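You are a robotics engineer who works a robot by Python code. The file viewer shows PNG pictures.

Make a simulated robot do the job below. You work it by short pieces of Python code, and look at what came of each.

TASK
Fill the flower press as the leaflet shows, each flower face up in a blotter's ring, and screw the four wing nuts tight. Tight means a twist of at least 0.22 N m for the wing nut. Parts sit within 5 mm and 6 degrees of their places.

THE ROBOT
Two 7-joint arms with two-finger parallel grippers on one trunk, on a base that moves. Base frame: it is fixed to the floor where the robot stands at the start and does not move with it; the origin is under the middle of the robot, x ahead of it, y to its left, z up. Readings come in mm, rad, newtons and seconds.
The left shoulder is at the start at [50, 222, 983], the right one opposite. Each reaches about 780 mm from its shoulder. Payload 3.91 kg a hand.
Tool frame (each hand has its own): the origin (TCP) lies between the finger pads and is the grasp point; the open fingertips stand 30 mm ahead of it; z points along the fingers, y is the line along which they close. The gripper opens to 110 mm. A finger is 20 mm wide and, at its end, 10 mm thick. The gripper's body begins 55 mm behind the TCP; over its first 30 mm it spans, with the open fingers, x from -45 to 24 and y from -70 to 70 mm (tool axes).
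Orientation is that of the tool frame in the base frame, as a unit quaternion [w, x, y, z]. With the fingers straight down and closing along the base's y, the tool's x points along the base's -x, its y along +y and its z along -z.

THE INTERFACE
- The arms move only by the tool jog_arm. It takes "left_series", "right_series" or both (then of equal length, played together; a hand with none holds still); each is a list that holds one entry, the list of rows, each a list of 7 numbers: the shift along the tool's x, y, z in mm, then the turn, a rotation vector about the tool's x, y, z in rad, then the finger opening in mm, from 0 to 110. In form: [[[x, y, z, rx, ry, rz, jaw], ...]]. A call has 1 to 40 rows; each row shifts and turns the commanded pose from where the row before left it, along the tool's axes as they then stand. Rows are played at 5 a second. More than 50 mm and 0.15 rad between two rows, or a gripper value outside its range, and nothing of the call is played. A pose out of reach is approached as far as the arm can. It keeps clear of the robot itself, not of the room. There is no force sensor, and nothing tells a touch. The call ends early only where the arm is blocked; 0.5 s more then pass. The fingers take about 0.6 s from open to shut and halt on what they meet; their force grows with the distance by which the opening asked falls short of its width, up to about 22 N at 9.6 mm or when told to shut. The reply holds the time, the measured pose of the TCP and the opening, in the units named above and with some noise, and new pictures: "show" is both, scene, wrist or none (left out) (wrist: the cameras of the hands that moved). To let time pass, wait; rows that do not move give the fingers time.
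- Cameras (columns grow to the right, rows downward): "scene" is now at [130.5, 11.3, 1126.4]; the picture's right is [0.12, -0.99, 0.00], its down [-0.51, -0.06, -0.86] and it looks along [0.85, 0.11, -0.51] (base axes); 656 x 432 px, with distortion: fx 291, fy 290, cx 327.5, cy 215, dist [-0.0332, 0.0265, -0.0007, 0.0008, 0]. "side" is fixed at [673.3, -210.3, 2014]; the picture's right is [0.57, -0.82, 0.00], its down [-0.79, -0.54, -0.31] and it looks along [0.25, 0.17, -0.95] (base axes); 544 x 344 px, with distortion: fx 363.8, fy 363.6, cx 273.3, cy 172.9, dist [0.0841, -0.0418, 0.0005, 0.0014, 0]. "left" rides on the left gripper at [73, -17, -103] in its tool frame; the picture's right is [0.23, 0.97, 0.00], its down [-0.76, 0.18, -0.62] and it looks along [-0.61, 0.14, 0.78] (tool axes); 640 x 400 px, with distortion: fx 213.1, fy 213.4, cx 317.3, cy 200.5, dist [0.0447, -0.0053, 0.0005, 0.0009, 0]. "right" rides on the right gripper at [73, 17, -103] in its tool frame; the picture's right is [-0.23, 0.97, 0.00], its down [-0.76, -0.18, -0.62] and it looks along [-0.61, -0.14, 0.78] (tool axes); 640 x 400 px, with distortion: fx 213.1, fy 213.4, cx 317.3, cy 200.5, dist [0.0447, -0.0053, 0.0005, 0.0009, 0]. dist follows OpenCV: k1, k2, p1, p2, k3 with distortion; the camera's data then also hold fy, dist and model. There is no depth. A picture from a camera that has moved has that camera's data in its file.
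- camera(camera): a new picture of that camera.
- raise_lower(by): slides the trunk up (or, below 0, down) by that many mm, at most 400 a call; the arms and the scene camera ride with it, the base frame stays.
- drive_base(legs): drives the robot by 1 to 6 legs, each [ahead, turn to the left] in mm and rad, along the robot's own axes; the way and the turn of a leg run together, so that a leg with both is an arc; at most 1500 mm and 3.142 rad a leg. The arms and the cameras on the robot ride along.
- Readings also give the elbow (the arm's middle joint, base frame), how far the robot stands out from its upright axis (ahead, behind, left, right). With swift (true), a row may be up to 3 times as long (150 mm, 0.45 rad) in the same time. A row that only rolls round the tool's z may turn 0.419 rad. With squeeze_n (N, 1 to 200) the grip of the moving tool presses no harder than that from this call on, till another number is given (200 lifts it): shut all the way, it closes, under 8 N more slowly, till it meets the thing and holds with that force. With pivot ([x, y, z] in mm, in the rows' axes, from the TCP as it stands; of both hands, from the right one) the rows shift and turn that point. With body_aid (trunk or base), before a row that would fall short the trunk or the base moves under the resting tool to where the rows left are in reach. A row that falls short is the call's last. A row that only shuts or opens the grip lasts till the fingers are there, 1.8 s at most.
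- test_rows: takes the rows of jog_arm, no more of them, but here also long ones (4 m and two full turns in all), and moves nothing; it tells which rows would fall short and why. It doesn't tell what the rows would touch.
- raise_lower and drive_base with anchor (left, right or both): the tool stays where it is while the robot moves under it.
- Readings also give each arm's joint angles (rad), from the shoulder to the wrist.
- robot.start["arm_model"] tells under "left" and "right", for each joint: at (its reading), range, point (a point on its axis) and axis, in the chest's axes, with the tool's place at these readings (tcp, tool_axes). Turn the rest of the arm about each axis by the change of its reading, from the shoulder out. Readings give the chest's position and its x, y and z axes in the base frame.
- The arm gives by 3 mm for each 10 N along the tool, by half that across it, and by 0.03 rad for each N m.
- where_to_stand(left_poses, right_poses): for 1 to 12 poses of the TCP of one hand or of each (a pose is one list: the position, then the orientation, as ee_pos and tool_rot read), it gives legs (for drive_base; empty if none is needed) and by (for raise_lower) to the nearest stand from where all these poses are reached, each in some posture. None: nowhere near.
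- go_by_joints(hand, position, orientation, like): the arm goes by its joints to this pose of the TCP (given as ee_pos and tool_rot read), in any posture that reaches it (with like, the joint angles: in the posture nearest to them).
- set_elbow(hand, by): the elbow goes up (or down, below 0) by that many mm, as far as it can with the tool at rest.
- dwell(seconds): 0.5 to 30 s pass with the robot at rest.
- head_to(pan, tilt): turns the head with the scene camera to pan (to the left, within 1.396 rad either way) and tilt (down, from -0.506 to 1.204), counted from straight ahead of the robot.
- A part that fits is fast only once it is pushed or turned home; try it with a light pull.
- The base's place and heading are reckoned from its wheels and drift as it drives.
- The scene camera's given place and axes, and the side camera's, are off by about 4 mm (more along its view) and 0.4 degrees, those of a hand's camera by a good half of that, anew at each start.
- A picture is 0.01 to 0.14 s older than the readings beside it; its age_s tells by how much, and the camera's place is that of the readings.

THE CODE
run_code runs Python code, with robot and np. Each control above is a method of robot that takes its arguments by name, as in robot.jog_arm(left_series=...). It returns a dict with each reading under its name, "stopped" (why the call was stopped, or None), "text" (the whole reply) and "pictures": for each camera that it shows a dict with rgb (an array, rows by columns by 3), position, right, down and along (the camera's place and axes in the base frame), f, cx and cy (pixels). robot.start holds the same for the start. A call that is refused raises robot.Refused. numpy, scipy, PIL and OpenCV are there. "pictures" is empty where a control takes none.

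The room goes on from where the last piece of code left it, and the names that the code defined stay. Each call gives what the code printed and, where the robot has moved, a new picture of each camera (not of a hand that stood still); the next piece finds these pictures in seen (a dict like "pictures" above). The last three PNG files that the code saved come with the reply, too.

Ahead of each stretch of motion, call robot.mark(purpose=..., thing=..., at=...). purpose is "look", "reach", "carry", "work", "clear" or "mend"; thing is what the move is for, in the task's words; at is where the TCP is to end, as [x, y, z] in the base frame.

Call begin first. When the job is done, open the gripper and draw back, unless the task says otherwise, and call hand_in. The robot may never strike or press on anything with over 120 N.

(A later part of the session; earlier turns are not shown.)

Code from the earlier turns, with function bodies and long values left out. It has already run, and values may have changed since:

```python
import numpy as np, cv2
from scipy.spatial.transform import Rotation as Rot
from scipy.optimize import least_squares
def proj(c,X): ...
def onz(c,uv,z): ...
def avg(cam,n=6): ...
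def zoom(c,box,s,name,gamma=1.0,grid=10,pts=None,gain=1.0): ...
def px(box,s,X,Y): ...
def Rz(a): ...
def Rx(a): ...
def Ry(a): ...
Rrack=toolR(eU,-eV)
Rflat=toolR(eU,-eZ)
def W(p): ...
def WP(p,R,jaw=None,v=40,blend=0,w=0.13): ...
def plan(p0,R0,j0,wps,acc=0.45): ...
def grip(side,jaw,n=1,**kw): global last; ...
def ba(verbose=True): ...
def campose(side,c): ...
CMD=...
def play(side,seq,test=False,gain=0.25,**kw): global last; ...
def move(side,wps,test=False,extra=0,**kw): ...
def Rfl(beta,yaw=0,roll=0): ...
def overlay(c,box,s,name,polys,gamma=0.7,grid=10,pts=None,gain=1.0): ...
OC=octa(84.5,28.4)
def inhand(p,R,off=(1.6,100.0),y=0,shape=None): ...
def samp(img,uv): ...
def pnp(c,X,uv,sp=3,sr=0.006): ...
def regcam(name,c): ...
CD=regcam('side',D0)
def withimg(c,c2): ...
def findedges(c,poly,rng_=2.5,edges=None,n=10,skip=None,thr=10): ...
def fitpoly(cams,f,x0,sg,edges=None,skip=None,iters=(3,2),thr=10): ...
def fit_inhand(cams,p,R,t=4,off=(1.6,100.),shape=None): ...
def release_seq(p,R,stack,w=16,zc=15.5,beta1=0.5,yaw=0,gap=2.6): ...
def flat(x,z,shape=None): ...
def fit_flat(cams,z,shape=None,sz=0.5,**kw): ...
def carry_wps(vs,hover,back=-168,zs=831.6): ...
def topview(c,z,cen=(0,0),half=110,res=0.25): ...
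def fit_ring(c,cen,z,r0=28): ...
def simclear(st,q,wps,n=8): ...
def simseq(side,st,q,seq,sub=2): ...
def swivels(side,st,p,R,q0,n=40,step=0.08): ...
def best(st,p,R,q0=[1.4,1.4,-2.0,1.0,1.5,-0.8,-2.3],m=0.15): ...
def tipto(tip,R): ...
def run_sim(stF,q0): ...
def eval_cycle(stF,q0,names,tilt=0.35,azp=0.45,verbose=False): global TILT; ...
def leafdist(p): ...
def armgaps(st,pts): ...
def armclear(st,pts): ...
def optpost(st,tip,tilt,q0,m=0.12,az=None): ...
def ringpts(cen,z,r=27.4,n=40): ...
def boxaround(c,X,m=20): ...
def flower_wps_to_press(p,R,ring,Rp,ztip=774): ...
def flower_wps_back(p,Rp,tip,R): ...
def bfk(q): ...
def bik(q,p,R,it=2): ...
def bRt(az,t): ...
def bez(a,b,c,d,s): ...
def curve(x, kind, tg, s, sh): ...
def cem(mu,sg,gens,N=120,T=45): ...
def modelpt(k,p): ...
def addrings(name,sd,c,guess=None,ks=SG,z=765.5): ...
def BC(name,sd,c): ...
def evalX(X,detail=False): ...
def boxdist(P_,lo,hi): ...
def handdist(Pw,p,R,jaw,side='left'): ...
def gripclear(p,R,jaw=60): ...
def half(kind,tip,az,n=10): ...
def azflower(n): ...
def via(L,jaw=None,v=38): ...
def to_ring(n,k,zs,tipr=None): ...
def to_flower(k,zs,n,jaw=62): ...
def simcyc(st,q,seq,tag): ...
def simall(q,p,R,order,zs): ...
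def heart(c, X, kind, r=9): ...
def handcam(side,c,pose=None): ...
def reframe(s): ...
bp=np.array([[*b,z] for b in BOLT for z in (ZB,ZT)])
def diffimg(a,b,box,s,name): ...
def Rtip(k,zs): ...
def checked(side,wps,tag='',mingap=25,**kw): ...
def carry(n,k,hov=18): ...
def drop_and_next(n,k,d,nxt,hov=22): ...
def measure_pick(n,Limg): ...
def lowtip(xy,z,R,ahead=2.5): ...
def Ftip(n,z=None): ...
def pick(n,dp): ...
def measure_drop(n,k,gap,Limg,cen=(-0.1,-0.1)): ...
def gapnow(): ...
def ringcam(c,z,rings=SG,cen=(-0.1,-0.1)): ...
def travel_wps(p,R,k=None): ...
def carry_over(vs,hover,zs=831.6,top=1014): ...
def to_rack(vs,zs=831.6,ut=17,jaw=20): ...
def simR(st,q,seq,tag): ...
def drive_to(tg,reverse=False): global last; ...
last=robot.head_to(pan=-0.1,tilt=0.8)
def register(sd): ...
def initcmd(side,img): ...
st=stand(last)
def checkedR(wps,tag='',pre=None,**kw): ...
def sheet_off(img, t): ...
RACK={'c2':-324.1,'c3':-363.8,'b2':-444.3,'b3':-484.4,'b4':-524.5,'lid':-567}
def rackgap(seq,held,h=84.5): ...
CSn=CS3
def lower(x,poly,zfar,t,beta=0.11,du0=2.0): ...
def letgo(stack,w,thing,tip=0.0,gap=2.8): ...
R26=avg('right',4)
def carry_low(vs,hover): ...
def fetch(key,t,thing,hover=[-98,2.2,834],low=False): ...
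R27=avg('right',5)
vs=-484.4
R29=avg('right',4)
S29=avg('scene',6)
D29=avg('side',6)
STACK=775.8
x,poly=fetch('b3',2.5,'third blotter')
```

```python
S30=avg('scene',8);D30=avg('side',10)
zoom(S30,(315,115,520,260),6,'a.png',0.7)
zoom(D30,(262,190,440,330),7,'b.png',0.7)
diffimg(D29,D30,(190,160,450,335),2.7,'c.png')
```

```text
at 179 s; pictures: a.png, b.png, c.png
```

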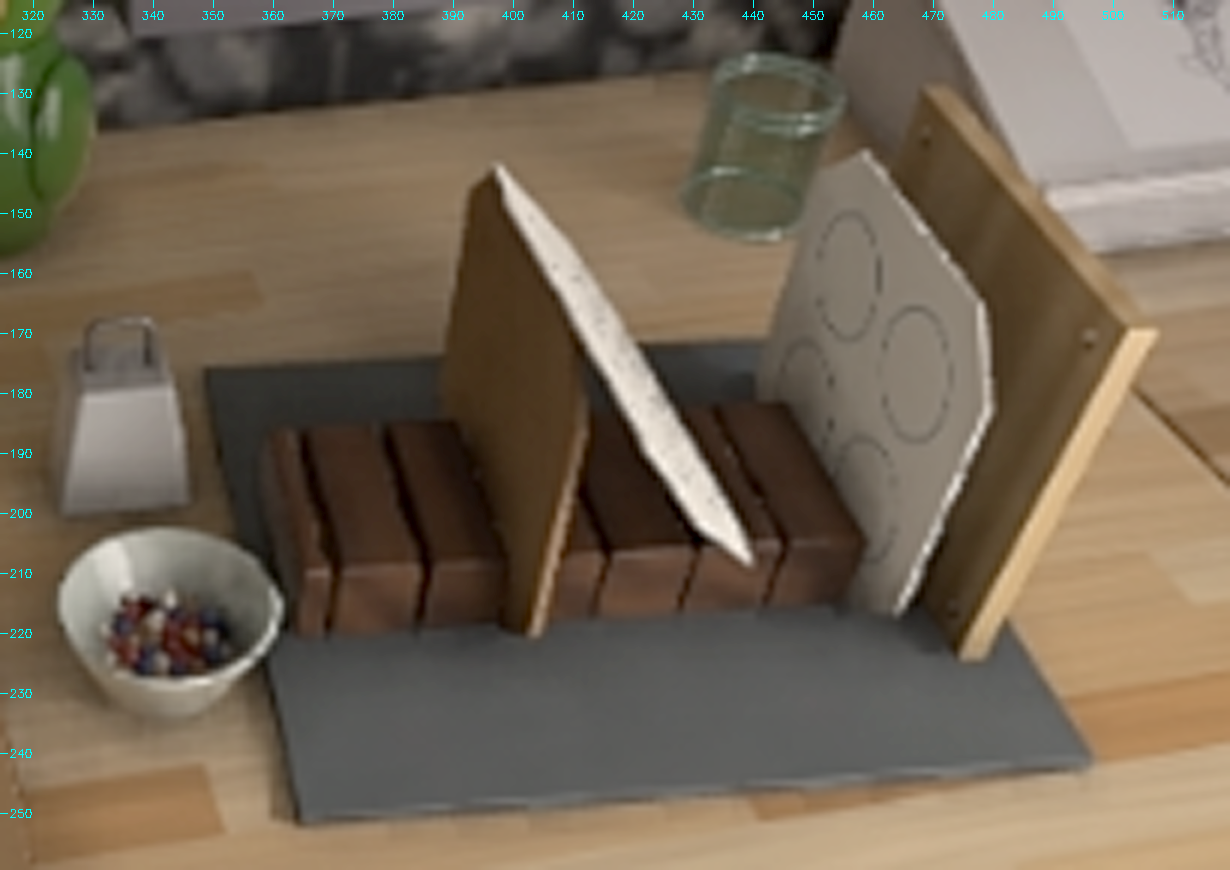

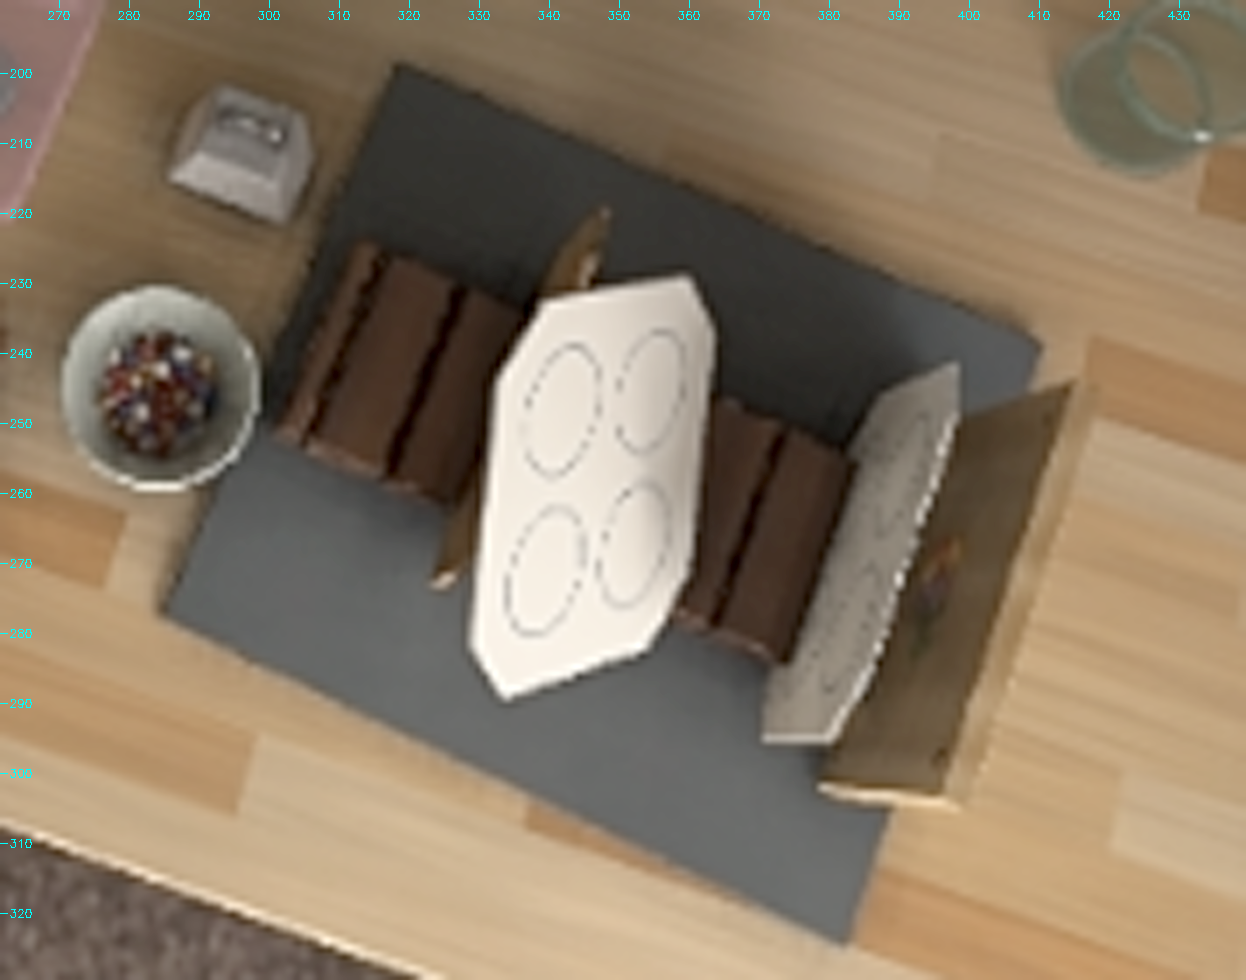

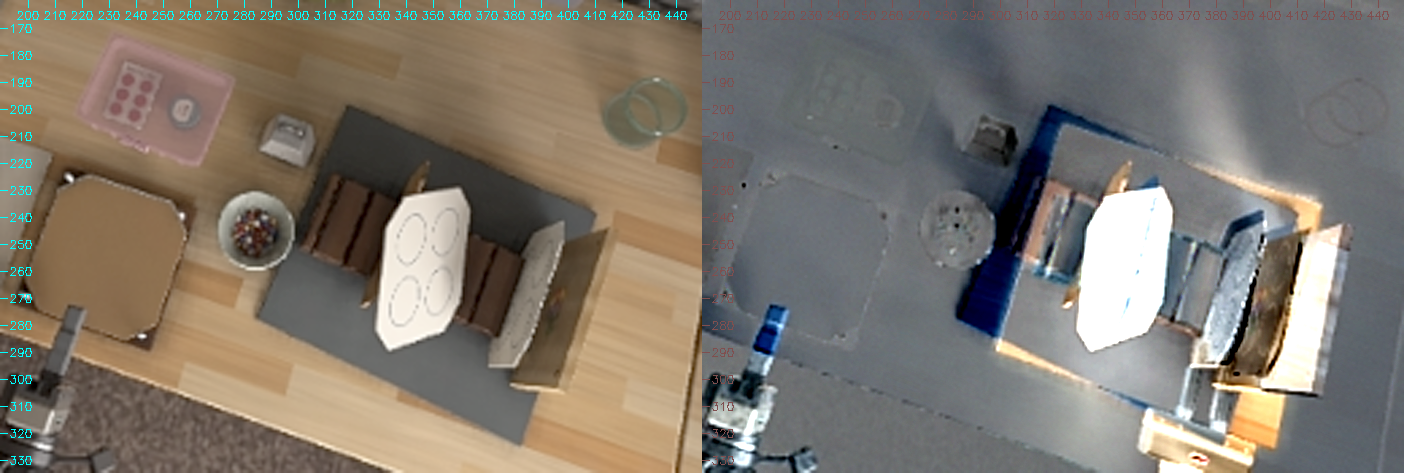

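```python
cs=withimg(CSn,S30); cd=withimg(CD,D30); bS=(315,115);bD=(262,190)
matD=[(398,63),(1043,343),(848,947),(161,610)]; mat0=[(232,87),(995,328),(858,1048),(35,757)]
M1=onz(cd,[px(bD,7,*p) for p in matD],746.5); M0=onz(cd,[px((295,195),8,*p) for p in mat0],746.5); print(M1,M0,sep='\n')
print('scene',onz(cs,[px(bS,6,*p) for p in [(207,370),(1092,763),(298,820)]],746.5))
def rigid2(A,B_):
    a=A[:,:2]-A[:,:2].mean(0);b=B_[:,:2]-B_[:,:2].mean(0); th=np.arctan2((a[:,0]*b[:,1]-a[:,1]*b[:,0]).sum(),(a*b).sum()); return th,B_[:,:2].mean(0)-A[:,:2].mean(0)
print('rack moved',rigid2(M0,M1))
uvD=np.array([px(bD,7,*p) for p in [(688,279),(714,327),(691,571),(648,650),(505,698),(471,646),(497,380),(541,299)]])
O3=np.c_[OC,np.zeros(8)]
bestf=None
for sh_ in range(2):
  for flip in (1,-1):
    for rx in (-0.9,0.9):
        ob=np.roll(O3[::flip],sh_,0); f=lambda x:ob@Rot.from_rotvec(x[3:]).as_matrix().T+x[:3]
        for rz in (0,1.57,3.14,-1.57):
            s=least_squares(lambda x:np.r_[(proj(cd,f(x))-uvD).ravel(),(x[2]-860)/50],np.r_[90,-380,860,(Rot.from_rotvec([rx,0,0])*Rot.from_rotvec([0,0,rz])).as_rotvec()])
            n_=Rot.from_rotvec(s.x[3:]).as_matrix()[:,2]; n_=n_*np.sign(n_[2])
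            if n_[1]<0 and (bestf is None or s.cost<bestf[0]): bestf=(s.cost,s.x,ob.copy())
cost,xb,ob=bestf; f=lambda x:ob@Rot.from_rotvec(x[3:]).as_matrix().T+x[:3]
print(cost,xb); print(f(xb))
overlay(cs,(380,130,460,220),10,'a.png',[f(xb)],pts=f(xb))
```

```text
[[ 282.85 -232.68  746.5 ]
 [ 245.83 -567.13  746.5 ]
 [ -48.83 -535.7   746.5 ]
 [  -9.2  -198.15  746.5 ]]
[[ 264.44 -256.73  746.5 ]
 [ 264.82 -591.64  746.5 ]
 [ -31.41 -592.43  746.5 ]
 [ -31.59 -254.67  746.5 ]]
scene [[ 281.36 -235.53  746.5 ]
 [ -52.39 -533.11  746.5 ]
 [ -14.39 -198.43  746.5 ]]
rack moved (np.float64(-0.11243553249069059), array([ 1.1 , 40.46]))
0.789536183277503 [  96.36 -360.13  872.97    0.48   -0.93    1.81]
[[ 196.22 -376.6   866.22]
 [ 182.36 -399.3   836.13]
 [  80.83 -421.95  794.08]
 [  43.29 -410.71  802.88]
 [  -3.49 -343.66  879.72]
 [  10.37 -320.95  909.81]
 [ 111.89 -298.3   951.86]
 [ 149.43 -309.54  943.06]]
at 179 s; pictures: a.png
```

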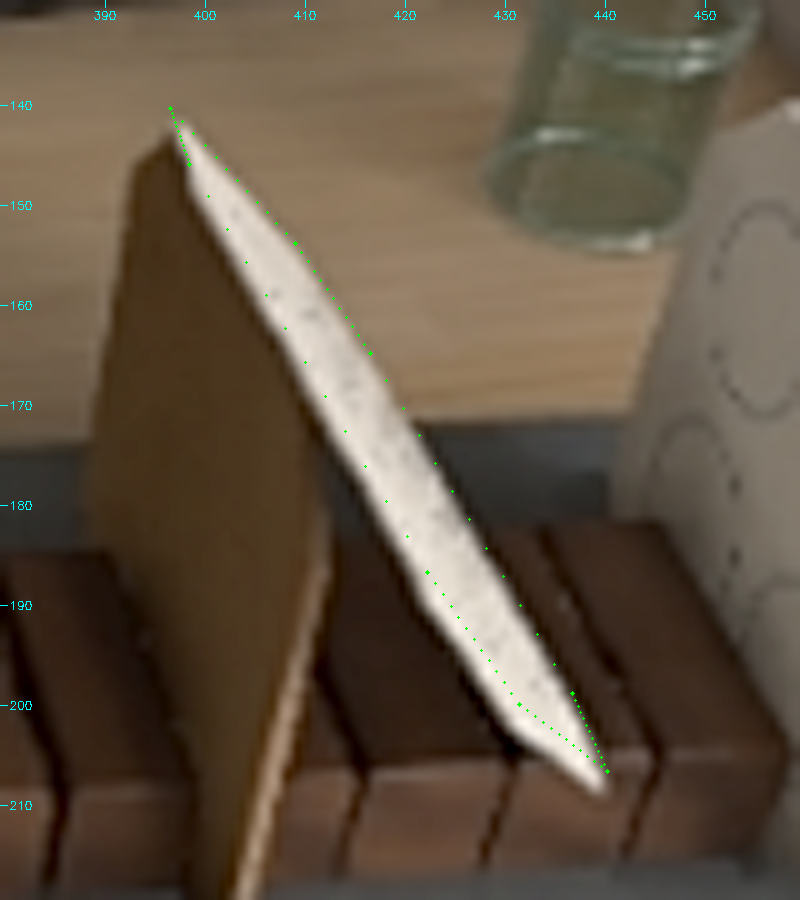

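```python
uvS={3:px((380,130),10,772,793),4:px((380,130),10,512,725),7:px((380,130),10,178,124)}
def fitb(extra=[]):
    def res(x):
        X=f(x); o=[(proj(cd,X)-uvD).ravel()/0.4]+[(proj(cs,X[k])[0]-v)/0.6 for k,v in uvS.items()]
        for c,dd,sg in extra: o+=[(proj(c,X[k])[0]-v)/sg for k,v in dd.items()]
        return np.concatenate(o)
    s=least_squares(res,xb,loss='soft_l1'); print('cost',round(s.cost,1),s.x); return s.x
xb=fitb(); XB3=f(xb); print(XB3)
def leangrasp(X,off=30,skew=0.26,depth=20):
    ce=X.mean(0); mid=(X[3]+X[4])/2; e=(X[4]-X[3]); e/=np.linalg.norm(e); n_=ce-mid; n_/=np.linalg.norm(n_)
    z=n_*np.cos(skew)-e*np.sin(skew); x=e*np.cos(skew)+n_*np.sin(skew); R=np.c_[x,np.cross(z,x),z]
    return mid+e*off+z*(depth-30),R
pg,Rg=leangrasp(XB3); print(pg,Rg)
HB=np.array([[x,y,z] for x in (-45,24) for y in (-70,70) for z in (-55,-85,-130)]+[[x,y,-190] for x,y in ((45,0),(-45,0),(0,45),(0,-45))],float)
for back in (0,55): Hp=pg-back*Rg[:,2]+HB@Rg.T; print('lowest hand points',Hp[np.argsort(Hp[:,2])[:3]].round().tolist())
pre=pg-55*Rg[:,2]
wps=[WP([-135,-40,850],Rx(1.3)@Rrack,blend=25),WP([-125,-250,870],Rx(0.1)@Rrack,30,blend=40),WP(pg-95*Rg[:,2],Rg,30,blend=20),WP(pre,Rg,30,v=20)]
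simR(st,last['right_joint angles'],plan(*CMD['right'],0,wps+[WP(pg,Rg)]),'mend'); move('right',wps,test=True)
```

```text
cost 32.9 [  96.85 -361.28  867.04    0.48   -0.93    1.81]
[[ 196.67 -378.1   860.7 ]
 [ 182.86 -400.8   830.58]
 [  81.42 -423.14  788.15]
 [  43.88 -411.76  796.8 ]
 [  -2.97 -344.46  873.38]
 [  10.85 -321.77  903.5 ]
 [ 112.29 -299.42  945.92]
 [ 149.82 -310.8   937.27]]
[  -1.88 -360.5   853.66] [[-0.17 -0.09  0.98]
 [ 0.63 -0.77  0.04]
 [ 0.76  0.63  0.19]]
lowest hand points [[-115.0, -340.0, 751.0], [-71.0, -338.0, 760.0], [-42.0, -337.0, 765.0]]
lowest hand points [[-169.0, -342.0, 741.0], [-125.0, -340.0, 749.0], [-96.0, -339.0, 755.0]]
mend   rows 24 err 0.0 margin 0.51 dq 0.13 wrist r 225 [ 0.67  0.75 -1.46  1.13 -1.57 -0.97 -1.02] [-389. -434. 1014.]
21 every row is in reach
at 179 s; pictures: scene, side
```

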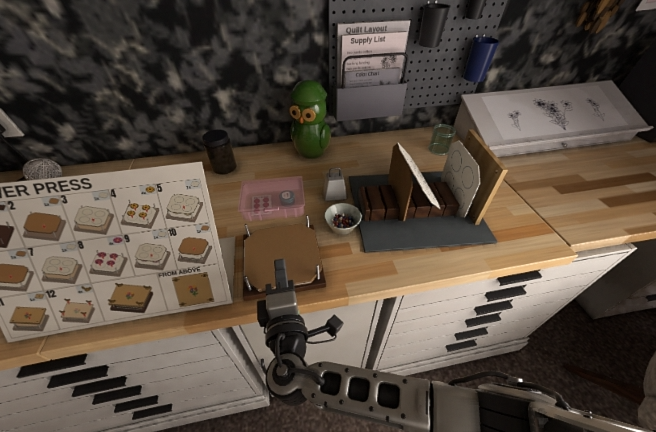

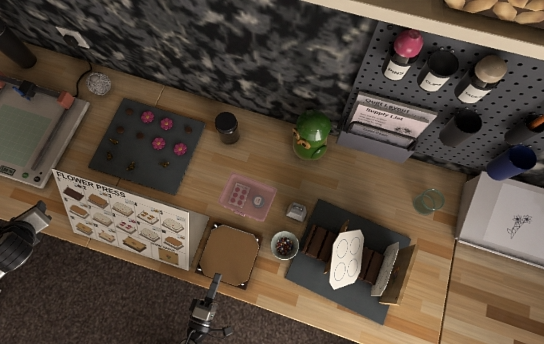

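```python
SK=0.38; pg,Rg=leangrasp(XB3,off=32,skew=SK)
for back in (0,55): Hp=pg-back*Rg[:,2]+HB@Rg.T; print('lowest hand points',Hp[np.argsort(Hp[:,2])[:2]].round().tolist())
pre=pg-55*Rg[:,2]
wps=[WP([-135,-40,850],Rx(1.3)@Rrack,blend=25),WP([-125,-250,865],Rx(0.0)@Rrack,30,blend=40),WP(pg-90*Rg[:,2],Rg,30,blend=20),WP(pre,Rg,30,v=20)]
robot.mark(purpose='mend',thing='dropped blotter leaning in the rack',at=W(pg))
checkedR(wps,'mend')
R31=avg('right',6); c=handcam('right',R31)
overlay(c,(200,0,480,240),4.4,'a.png',[XB3],pts=XB3,gamma=0.8)
```

```text
lowest hand points [[-123.0, -328.0, 765.0], [-79.0, -329.0, 769.0]]
lowest hand points [[-178.0, -326.0, 759.0], [-133.0, -327.0, 764.0]]
mend   rows 21 err 0.0 margin 0.51 dq 0.13 wrist r 225 [ 0.58  0.9  -1.45  1.45 -1.37 -1.01 -1.28] [-427. -463. 1026.]
right t 183.8 stop None p [ -56.6 -353.8  849.6] z [ 0.99 -0.04  0.1 ] y [-0.09 -0.78  0.63] open 29.7 q [ 0.57  0.89 -1.44  1.44 -1.37 -1.01 -1.28] elb [-426. -460. 1023.]
   rows 21 err [ 0.9  2.6 -1. ] [-0.2 -1.5  0.4] mrad chest z 1192.5
at 184 s; pictures: scene, right, side, a.png
```

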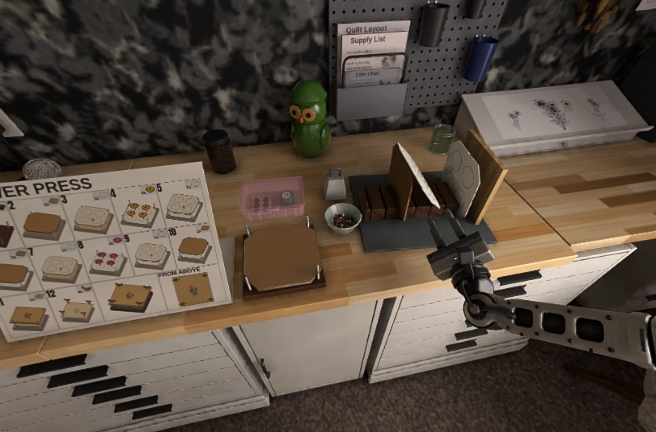

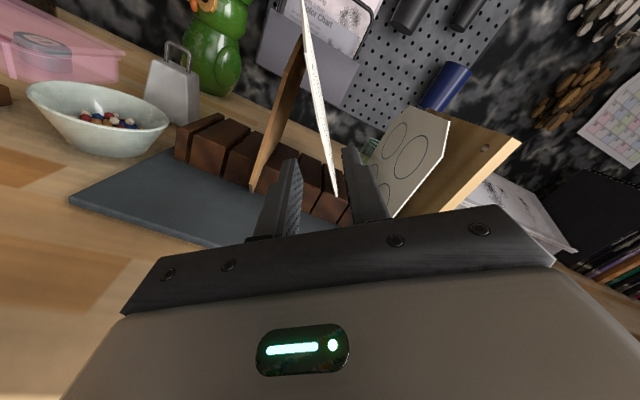

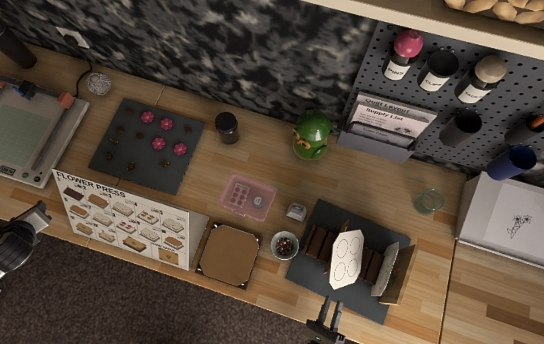

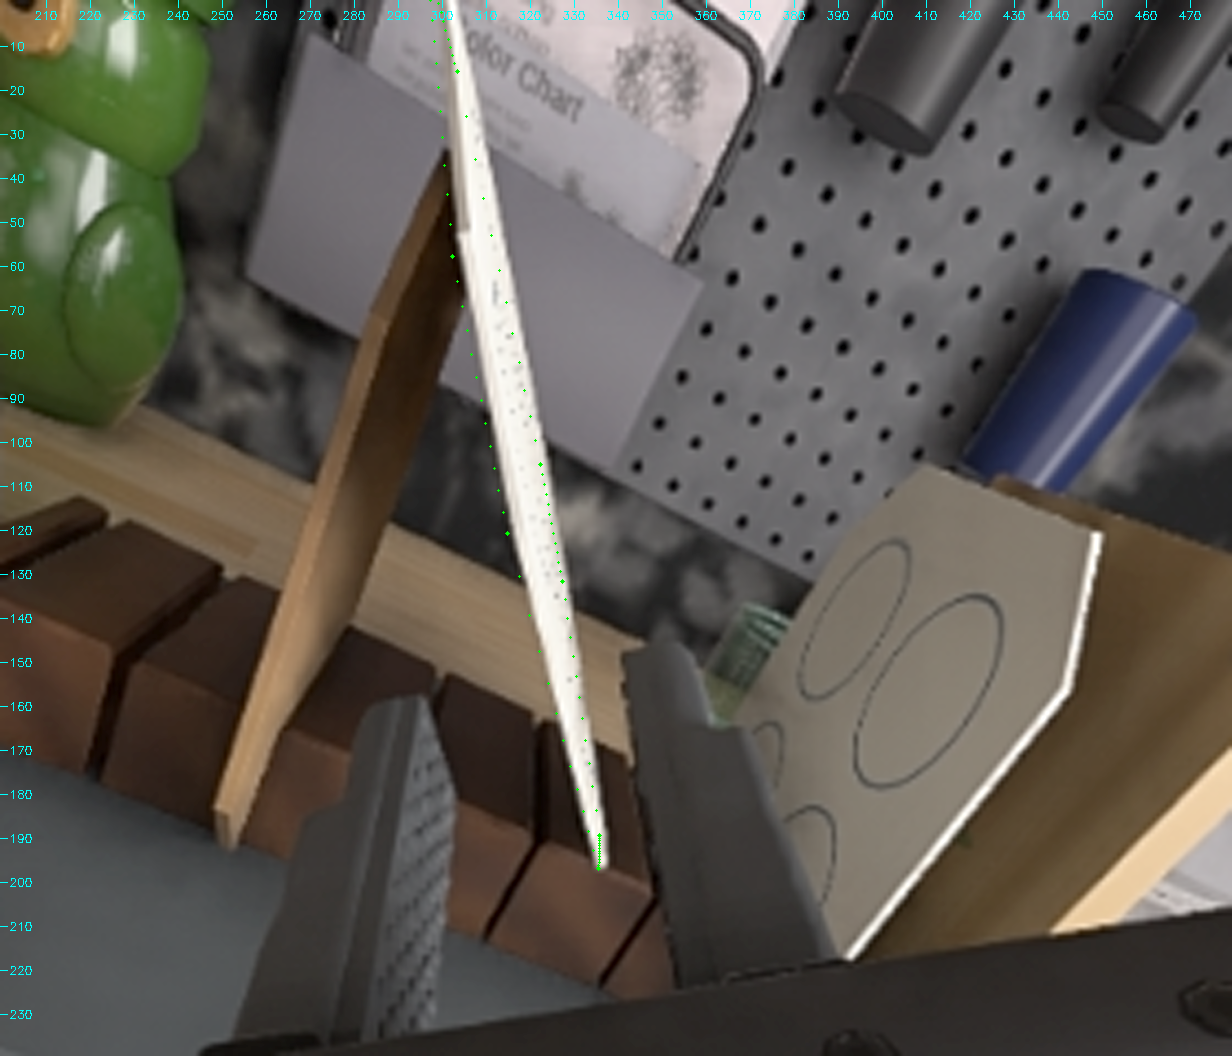

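```python
xb=fitb([(handcam('right',R31),{5:px((200,0),4.4,466,230),3:px((200,0),4.4,601,868),4:px((200,0),4.4,520,520)},0.5)]); XB3=f(xb)
pg,Rg=leangrasp(XB3,off=32,skew=SK); print(pg,Rg[:,2],Rg[:,1])
thR,dR=rigid2(M0,M1); cR=M0.mean(0)
def rack2cf(X): return (np.array(X,float)-cR)@Rz(thR).T+cR+[dR[0],dR[1],0]
def cf2rack(X): return (np.array(X,float)-cR-[dR[0],dR[1],0])@Rz(thR)+cR
def fill(poly): 
    ce=poly.mean(0); e=np.concatenate([np.linspace(poly[i],poly[(i+1)%len(poly)],6,endpoint=False) for i in range(len(poly))]); return np.concatenate([ce+(e-ce)*k for k in (1,.7,.4)])
def rackgaps(seq,local,skip=()):
    out=[]
    for p,R,j in seq:
        Pw=cf2rack(p+local@R.T); out.append(min(boxdist(Pw,[27,v-(5 if k=='lid' else 2),747],[205,v+(5 if k=='lid' else 2),925 if k=='lid' else 916]).min() for k,v in RACK.items() if k not in skip))
    return np.round(out).astype(int).tolist()
LOC=(XB3-pg)@Rg; print('sheet centre in tool',LOC.mean(0))
def Rskew(beta,yaw=0): return Rz(yaw)@Ry(beta)@Rz(SK)@Rflat
def tcp_for(ce,R): return np.array(ce,float)-R@LOC.mean(0)
hoverR=Rskew(0.03); hoverP=tcp_for([0,0,832],hoverR)
lift=[WP(pg+[-5,-12,45],Rg,v=15,blend=10)]
rest=[WP(pg+[-20,-25,130],Rx(0.35)@Rg,blend=30),WP([-50,-350,1030],Rx(0.25)@Rrack,blend=40),WP([-75,-210,1000],Rz(0.2)@Rx(1.2)@Rrack,blend=40),WP(hoverP+[0,-10,50],Rskew(0),blend=25),WP(hoverP,hoverR,v=20)]
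sq=plan(pg,Rg,0,lift+rest); print(rackgaps(sq,fill(LOC))); simR(st,last['right_joint angles'],plan(*CMD['right'],30,[WP(pg,Rg)])+sq,'all')
checkedR([WP(pg+0.7*Rg[:,1],Rg,26,v=12)],'in')
R32=avg('right',4); overlay(handcam('right',R32),(240,0,420,240),4.2,'a.png',[XB3],pts=XB3,gamma=0.8)
```

```text
cost 39.7 [  96.   -361.28  868.73    0.5    -0.93    1.8 ]
[  -3.86 -358.93  859.04] [ 1.   -0.03  0.08] [-0.08 -0.78  0.62]
sheet centre in tool [  1.63  -0.   100.34]
[9, 22, 33, 44, 47, 53, 66, 68, 53, 33, 14, 25, 50, 76, 97, 115, 122, 123, 115, 116, 135, 165, 196, 212, 221, 225, 227]
all    rows 31 err 0.0 margin 0.39 dq 0.11 wrist r 291 [ 0.33  0.37 -1.23  1.54 -1.4  -0.65  0.38] [-426. -333.  927.]
in     rows 5 err 0.0 margin 1.02 dq 0.03 wrist r 460 [ 0.67  0.81 -1.42  1.3  -1.35 -0.89 -1.24] [-398. -448. 1024.]
right t 185.4 stop None p [  -4.  -361.7  858.2] z [ 1.   -0.04  0.08] y [-0.08 -0.78  0.62] open 25.9 q [ 0.66  0.82 -1.41  1.3  -1.35 -0.88 -1.24] elb [-399. -449. 1021.]
   rows 5 err [-0.1 -2.3 -1.3] [ 5.4  1.2 -3. ] mrad chest z 1192.5
at 185 s; pictures: scene, right, side, a.png
```

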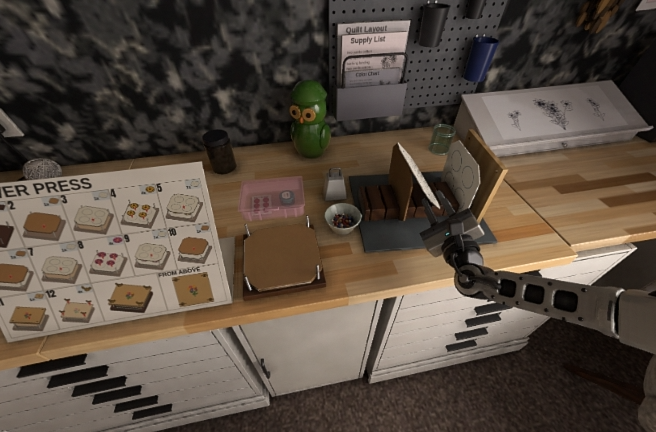

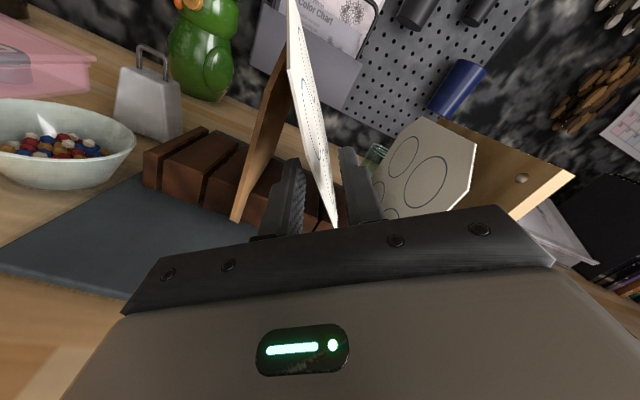

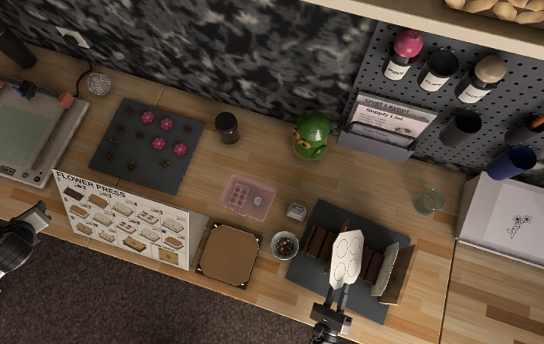

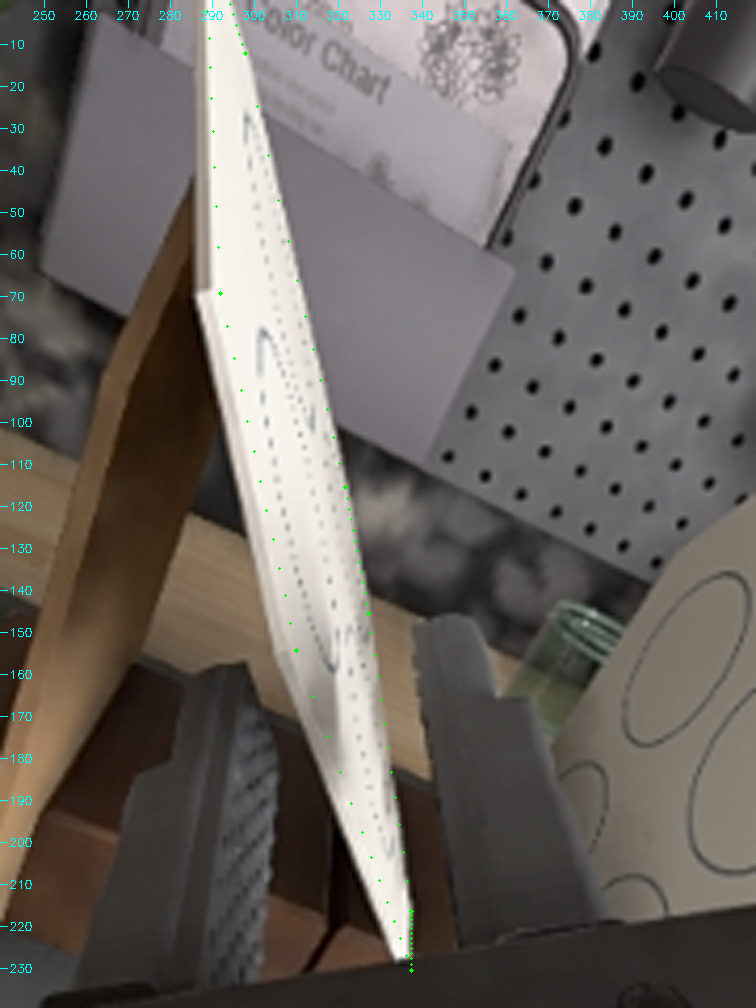

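```python
grip('right',0,squeeze_n=200)
p0=CMD['right'][0]
checkedR([WP(p0+[-5,-12,45],Rg,v=15,blend=10),WP(p0+[-12,-20,95],Rx(0.12)@Rg,v=25)],'lift')
R33=avg('right',4); S33=avg('scene',4); D33=avg('side',5); p,R=CMD['right']; X=p+LOC@R.T
overlay(handcam('right',R33),(240,0,420,240),4,'a.png',[X],pts=X,gamma=0.8)
overlay(withimg(CD,D33),(290,200,420,330),7,'b.png',[X],pts=X)
```

```text
right t 186.0 stop None p [  -4.1 -361.5  857.9] z [ 1.   -0.04  0.08] y [-0.08 -0.78  0.62] open 1.1 q [ 0.66  0.82 -1.41  1.3  -1.35 -0.88 -1.24] elb [-399. -449. 1021.]
lift   rows 7 err 0.0 margin 0.85 dq 0.07 wrist r 494 [ 0.72  1.06 -1.33  1.66 -1.13 -0.79 -1.35] [-430. -492. 1074.]
right t 187.8 stop None p [ -16.2 -380.2  953.2] z [ 1.   -0.04  0.08] y [-0.08 -0.85  0.52] open 1.1 q [ 0.73  1.06 -1.34  1.66 -1.12 -0.8  -1.35] elb [-426. -493. 1076.]
   rows 7 err [-0.3 -0.2 -1. ] [-0.7  2.1  1.7] mrad chest z 1193.6
at 188 s; pictures: scene, right, side, a.png, b.png
```

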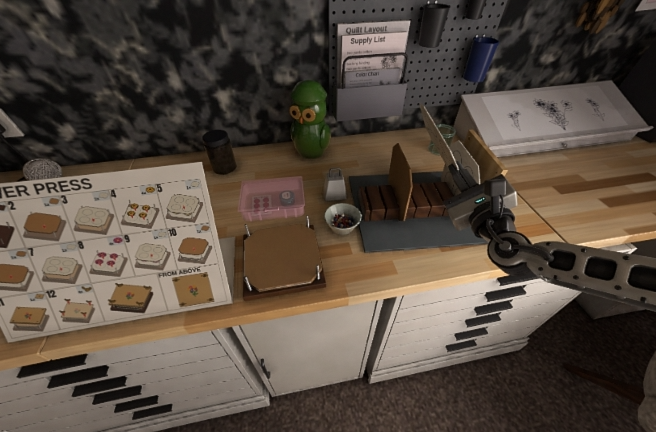

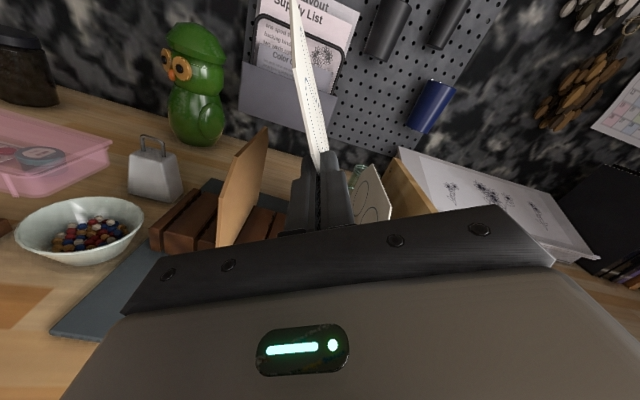

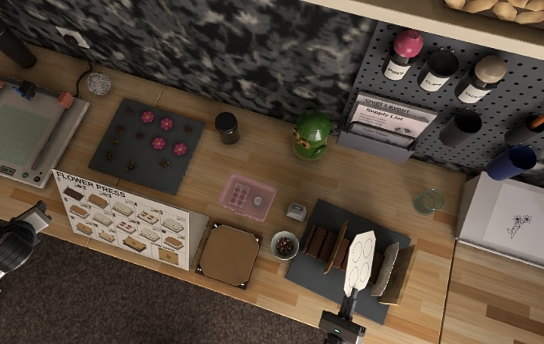

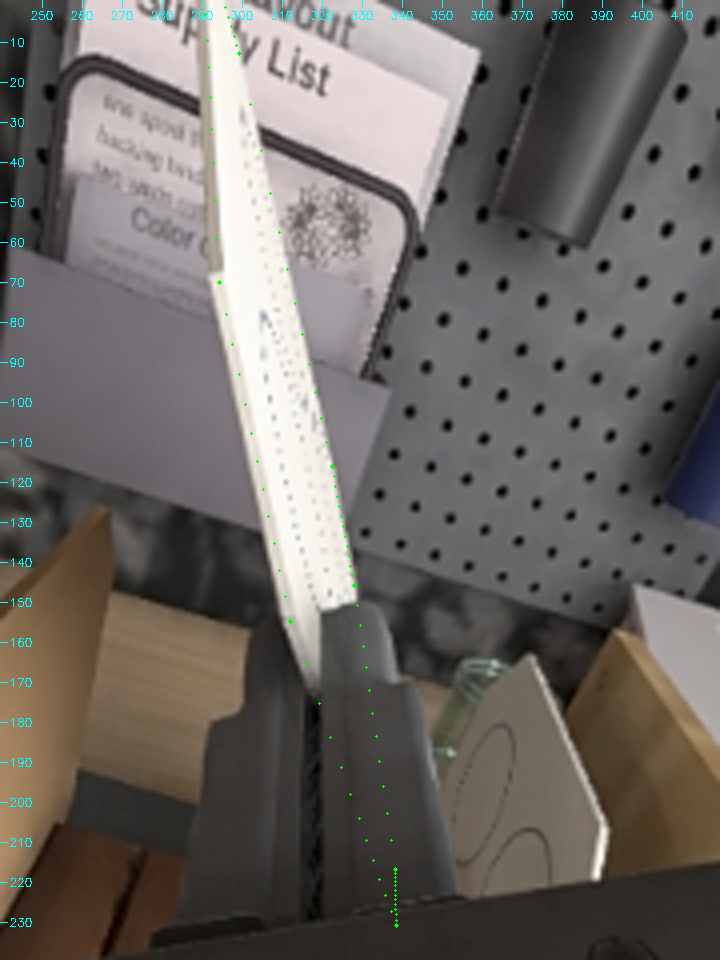

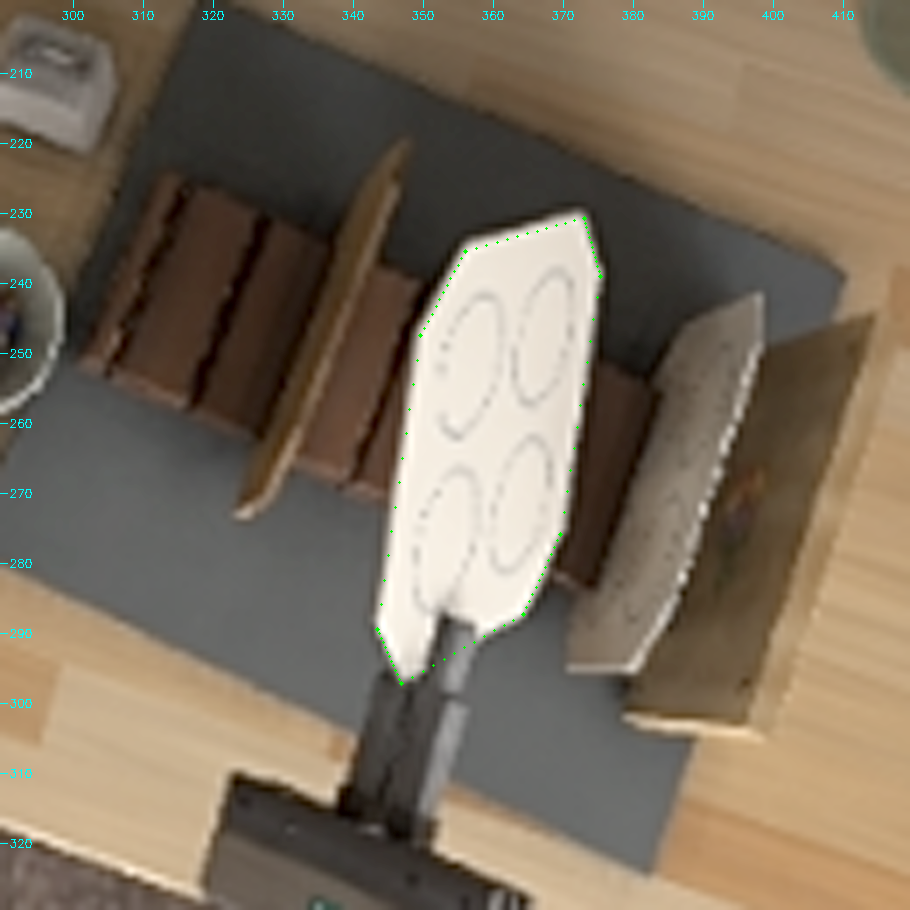

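```python
rest=[WP([-35,-375,1030],Rx(0.45)@Rg,blend=25),WP([-55,-320,1045],Rx(0.4)@Rrack,blend=30),WP([-75,-200,1000],Rz(0.2)@Rx(1.25)@Rrack,blend=40),WP(hoverP+[0,-10,50],Rskew(0),blend=25),WP(hoverP+[0,0,3],hoverR,v=20)]
g=rackgaps(plan(*CMD['right'],0,rest),fill(LOC)); print(g); assert min(g)>20
robot.mark(purpose='mend',thing='third blotter to the press',at=W(hoverP))
checkedR(rest,'carry')
def fit_loc(cams,loc,t):
    p,R=CMD['right']; X0_=p+(loc+[0,-t/2,0])@R.T; ce=X0_.mean(0)
    ff=lambda x: ce+((X0_-ce)*(1+x[3]/84.5))@Rz(x[2]).T+[x[0],x[1],x[4]]
    sk=lambda X: np.linalg.norm((X-p)[:2])<42
    for nm,cs_ in list(zip('scene side'.split(),[[c] for c in cams]))+[('all',cams)]:
        x,m=fitpoly(cs_,ff,np.zeros(5),[5,5,.05,1.0,0.5],skip=sk); Y=ff(x); e=Y[4]-Y[3]
        print(nm,'du,dv',x[:2],'yaw deg',np.degrees(x[2]).round(2),'size',x[3].round(2),'dz',x[4].round(2),'med px',round(m,2),'centre',Y.mean(0),'edge dir',(e/np.linalg.norm(e)).round(3))
    return x,ff(x)
S=avg('scene',6);D=avg('side',6); cams=[withimg(CSn,S),withimg(CD,D)]
x,poly=fit_loc(cams,LOC,2.5); overlay(cams[0],boxaround(CSn,np.r_[bp,poly],10),7,'a.png',[poly],pts=bp)
```

```text
[45, 54, 67, 73, 53, 36, 30, 42, 64, 89, 109, 123, 130, 128, 119, 117, 132, 160, 192, 211, 220, 225, 227]
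carry  rows 23 err 0.0 margin 0.36 dq 0.12 wrist r 291 [ 0.32  0.37 -1.21  1.55 -1.4  -0.64  0.36] [-429. -332.  926.]
right t 193.5 stop None p [-93.1 -35.3 839.5] z [ 0.93  0.37 -0.03] y [-0.03 -0.   -1.  ] open 1.1 q [ 0.33  0.38 -1.22  1.55 -1.39 -0.64  0.36] elb [-426. -333.  928.]
   rows 23 err [0.6 0.5 1.7] [-1.4 -0.  -0.4] mrad chest z 1193.2
scene du,dv [ 1.35 -1.76] yaw deg 0.29 size 0.67 dz 0.03 med px 0.1 centre [  1.56  -1.66 836.69] edge dir [ 0.01 -1.    0.  ]
side du,dv [ 2.45 -1.82] yaw deg 0.44 size 0.8 dz 0.01 med px 0.07 centre [  2.65  -1.71 836.67] edge dir [ 0.01 -1.    0.  ]
all du,dv [ 2.48 -1.66] yaw deg 0.39 size 0.88 dz -1.11 med px 0.09 centre [  2.69  -1.56 835.55] edge dir [ 0.01 -1.    0.  ]
at 194 s; pictures: scene, right, side, a.png
```

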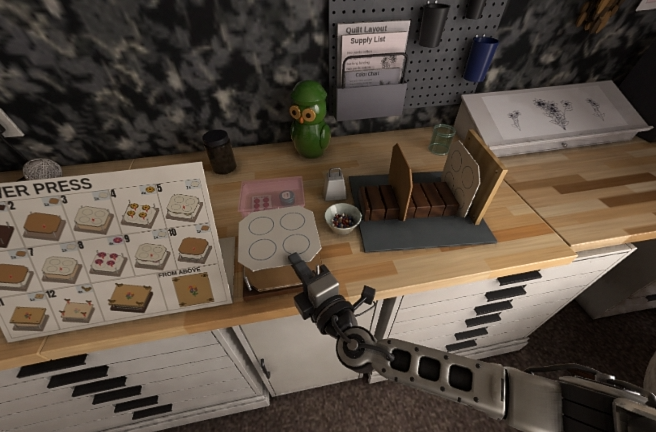

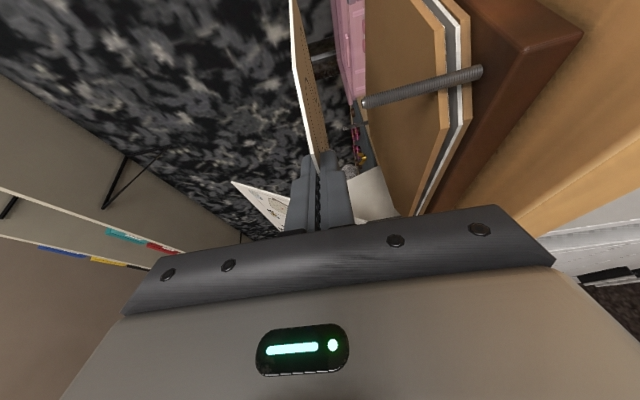

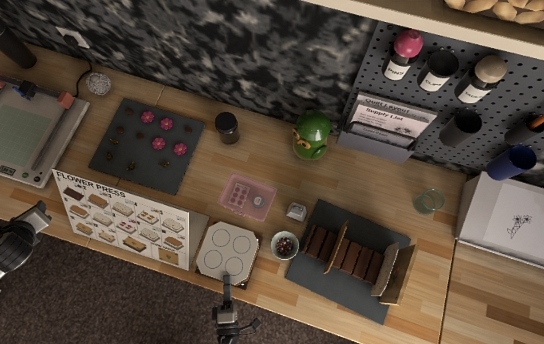

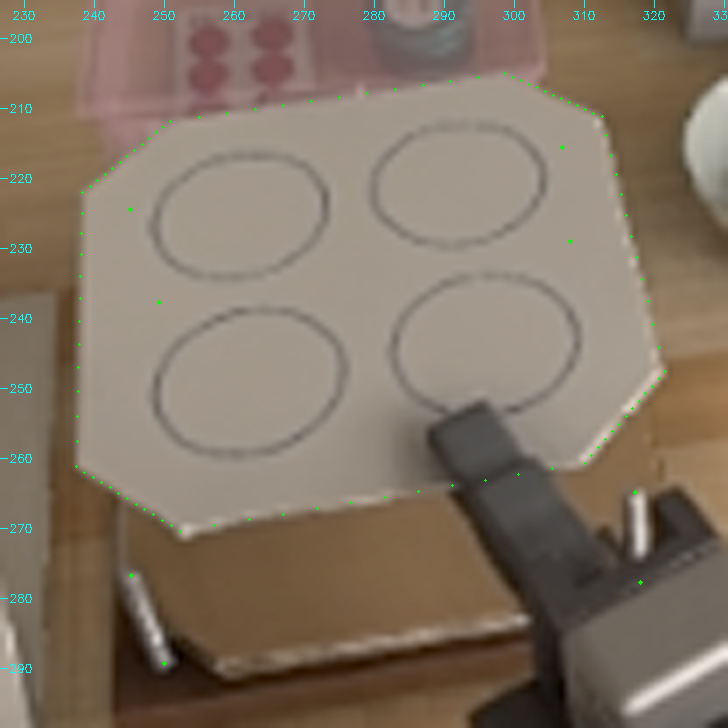

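```python
p,R=CMD['right']; LOC2=(poly+[0,0,-x[4]]-p)@R; LOC2[:,1]=0; ceL=LOC2.mean(0); STACK=775.5
Rp=Rskew(0.14,-x[2]); pp=np.array([0.9,0.2,0])-Rp@ceL; pp[2]=0; pp[2]=STACK+0.6-((LOC2+[0,1.25,0])@Rp.T)[:,2].min(); print(pp)
fc=np.array([[a,y,z] for a in (-10,10) for y,z in ((9.5+10.5,30),(9.5+15.5,5))]); print('finger corners when open',(pp+fc@Rp.T).round(1))
robot.mark(purpose='carry',thing='third blotter onto the card',at=W(pp))
Rm=Rskew(0.07,-x[2]); pm=np.array([0.3,0.2,0])-Rm@ceL; pm[2]=829
checkedR([WP(pm,Rm,v=10,blend=3),WP(pp,Rp,v=12)],'lower',gain=0.15)
R34=avg('right',5); p,R=CMD['right']
overlay(handcam('right',R34),(260,0,460,240),4.5,'c.png',[p+(LOC2+[0,1.25,0])@R.T],pts=bp)
```

```text
[-94.66 -33.2  802.74]
finger corners when open [[-73.4 -12.9 779.6]
 [-97.1 -22.  777.9]
 [-66.2 -31.6 778.5]
 [-89.9 -40.7 776.8]]
lower  rows 4 err 0.0 margin 0.74 dq 0.03 wrist r 288 [ 0.32  0.34 -1.22  1.48 -1.31 -0.61  0.35] [-428. -324.  923.]
right t 194.8 stop None p [-93.6 -32.9 803.6] z [ 0.92  0.36 -0.13] y [-0.14  0.01 -0.99] open 1.1 q [ 0.31  0.34 -1.21  1.48 -1.31 -0.61  0.35] elb [-431. -325.  923.]
   rows 4 err [1.1 0.3 0.9] [ 3.5  1.5 -4. ] mrad chest z 1193.2
at 195 s; pictures: scene, right, side, c.png
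```

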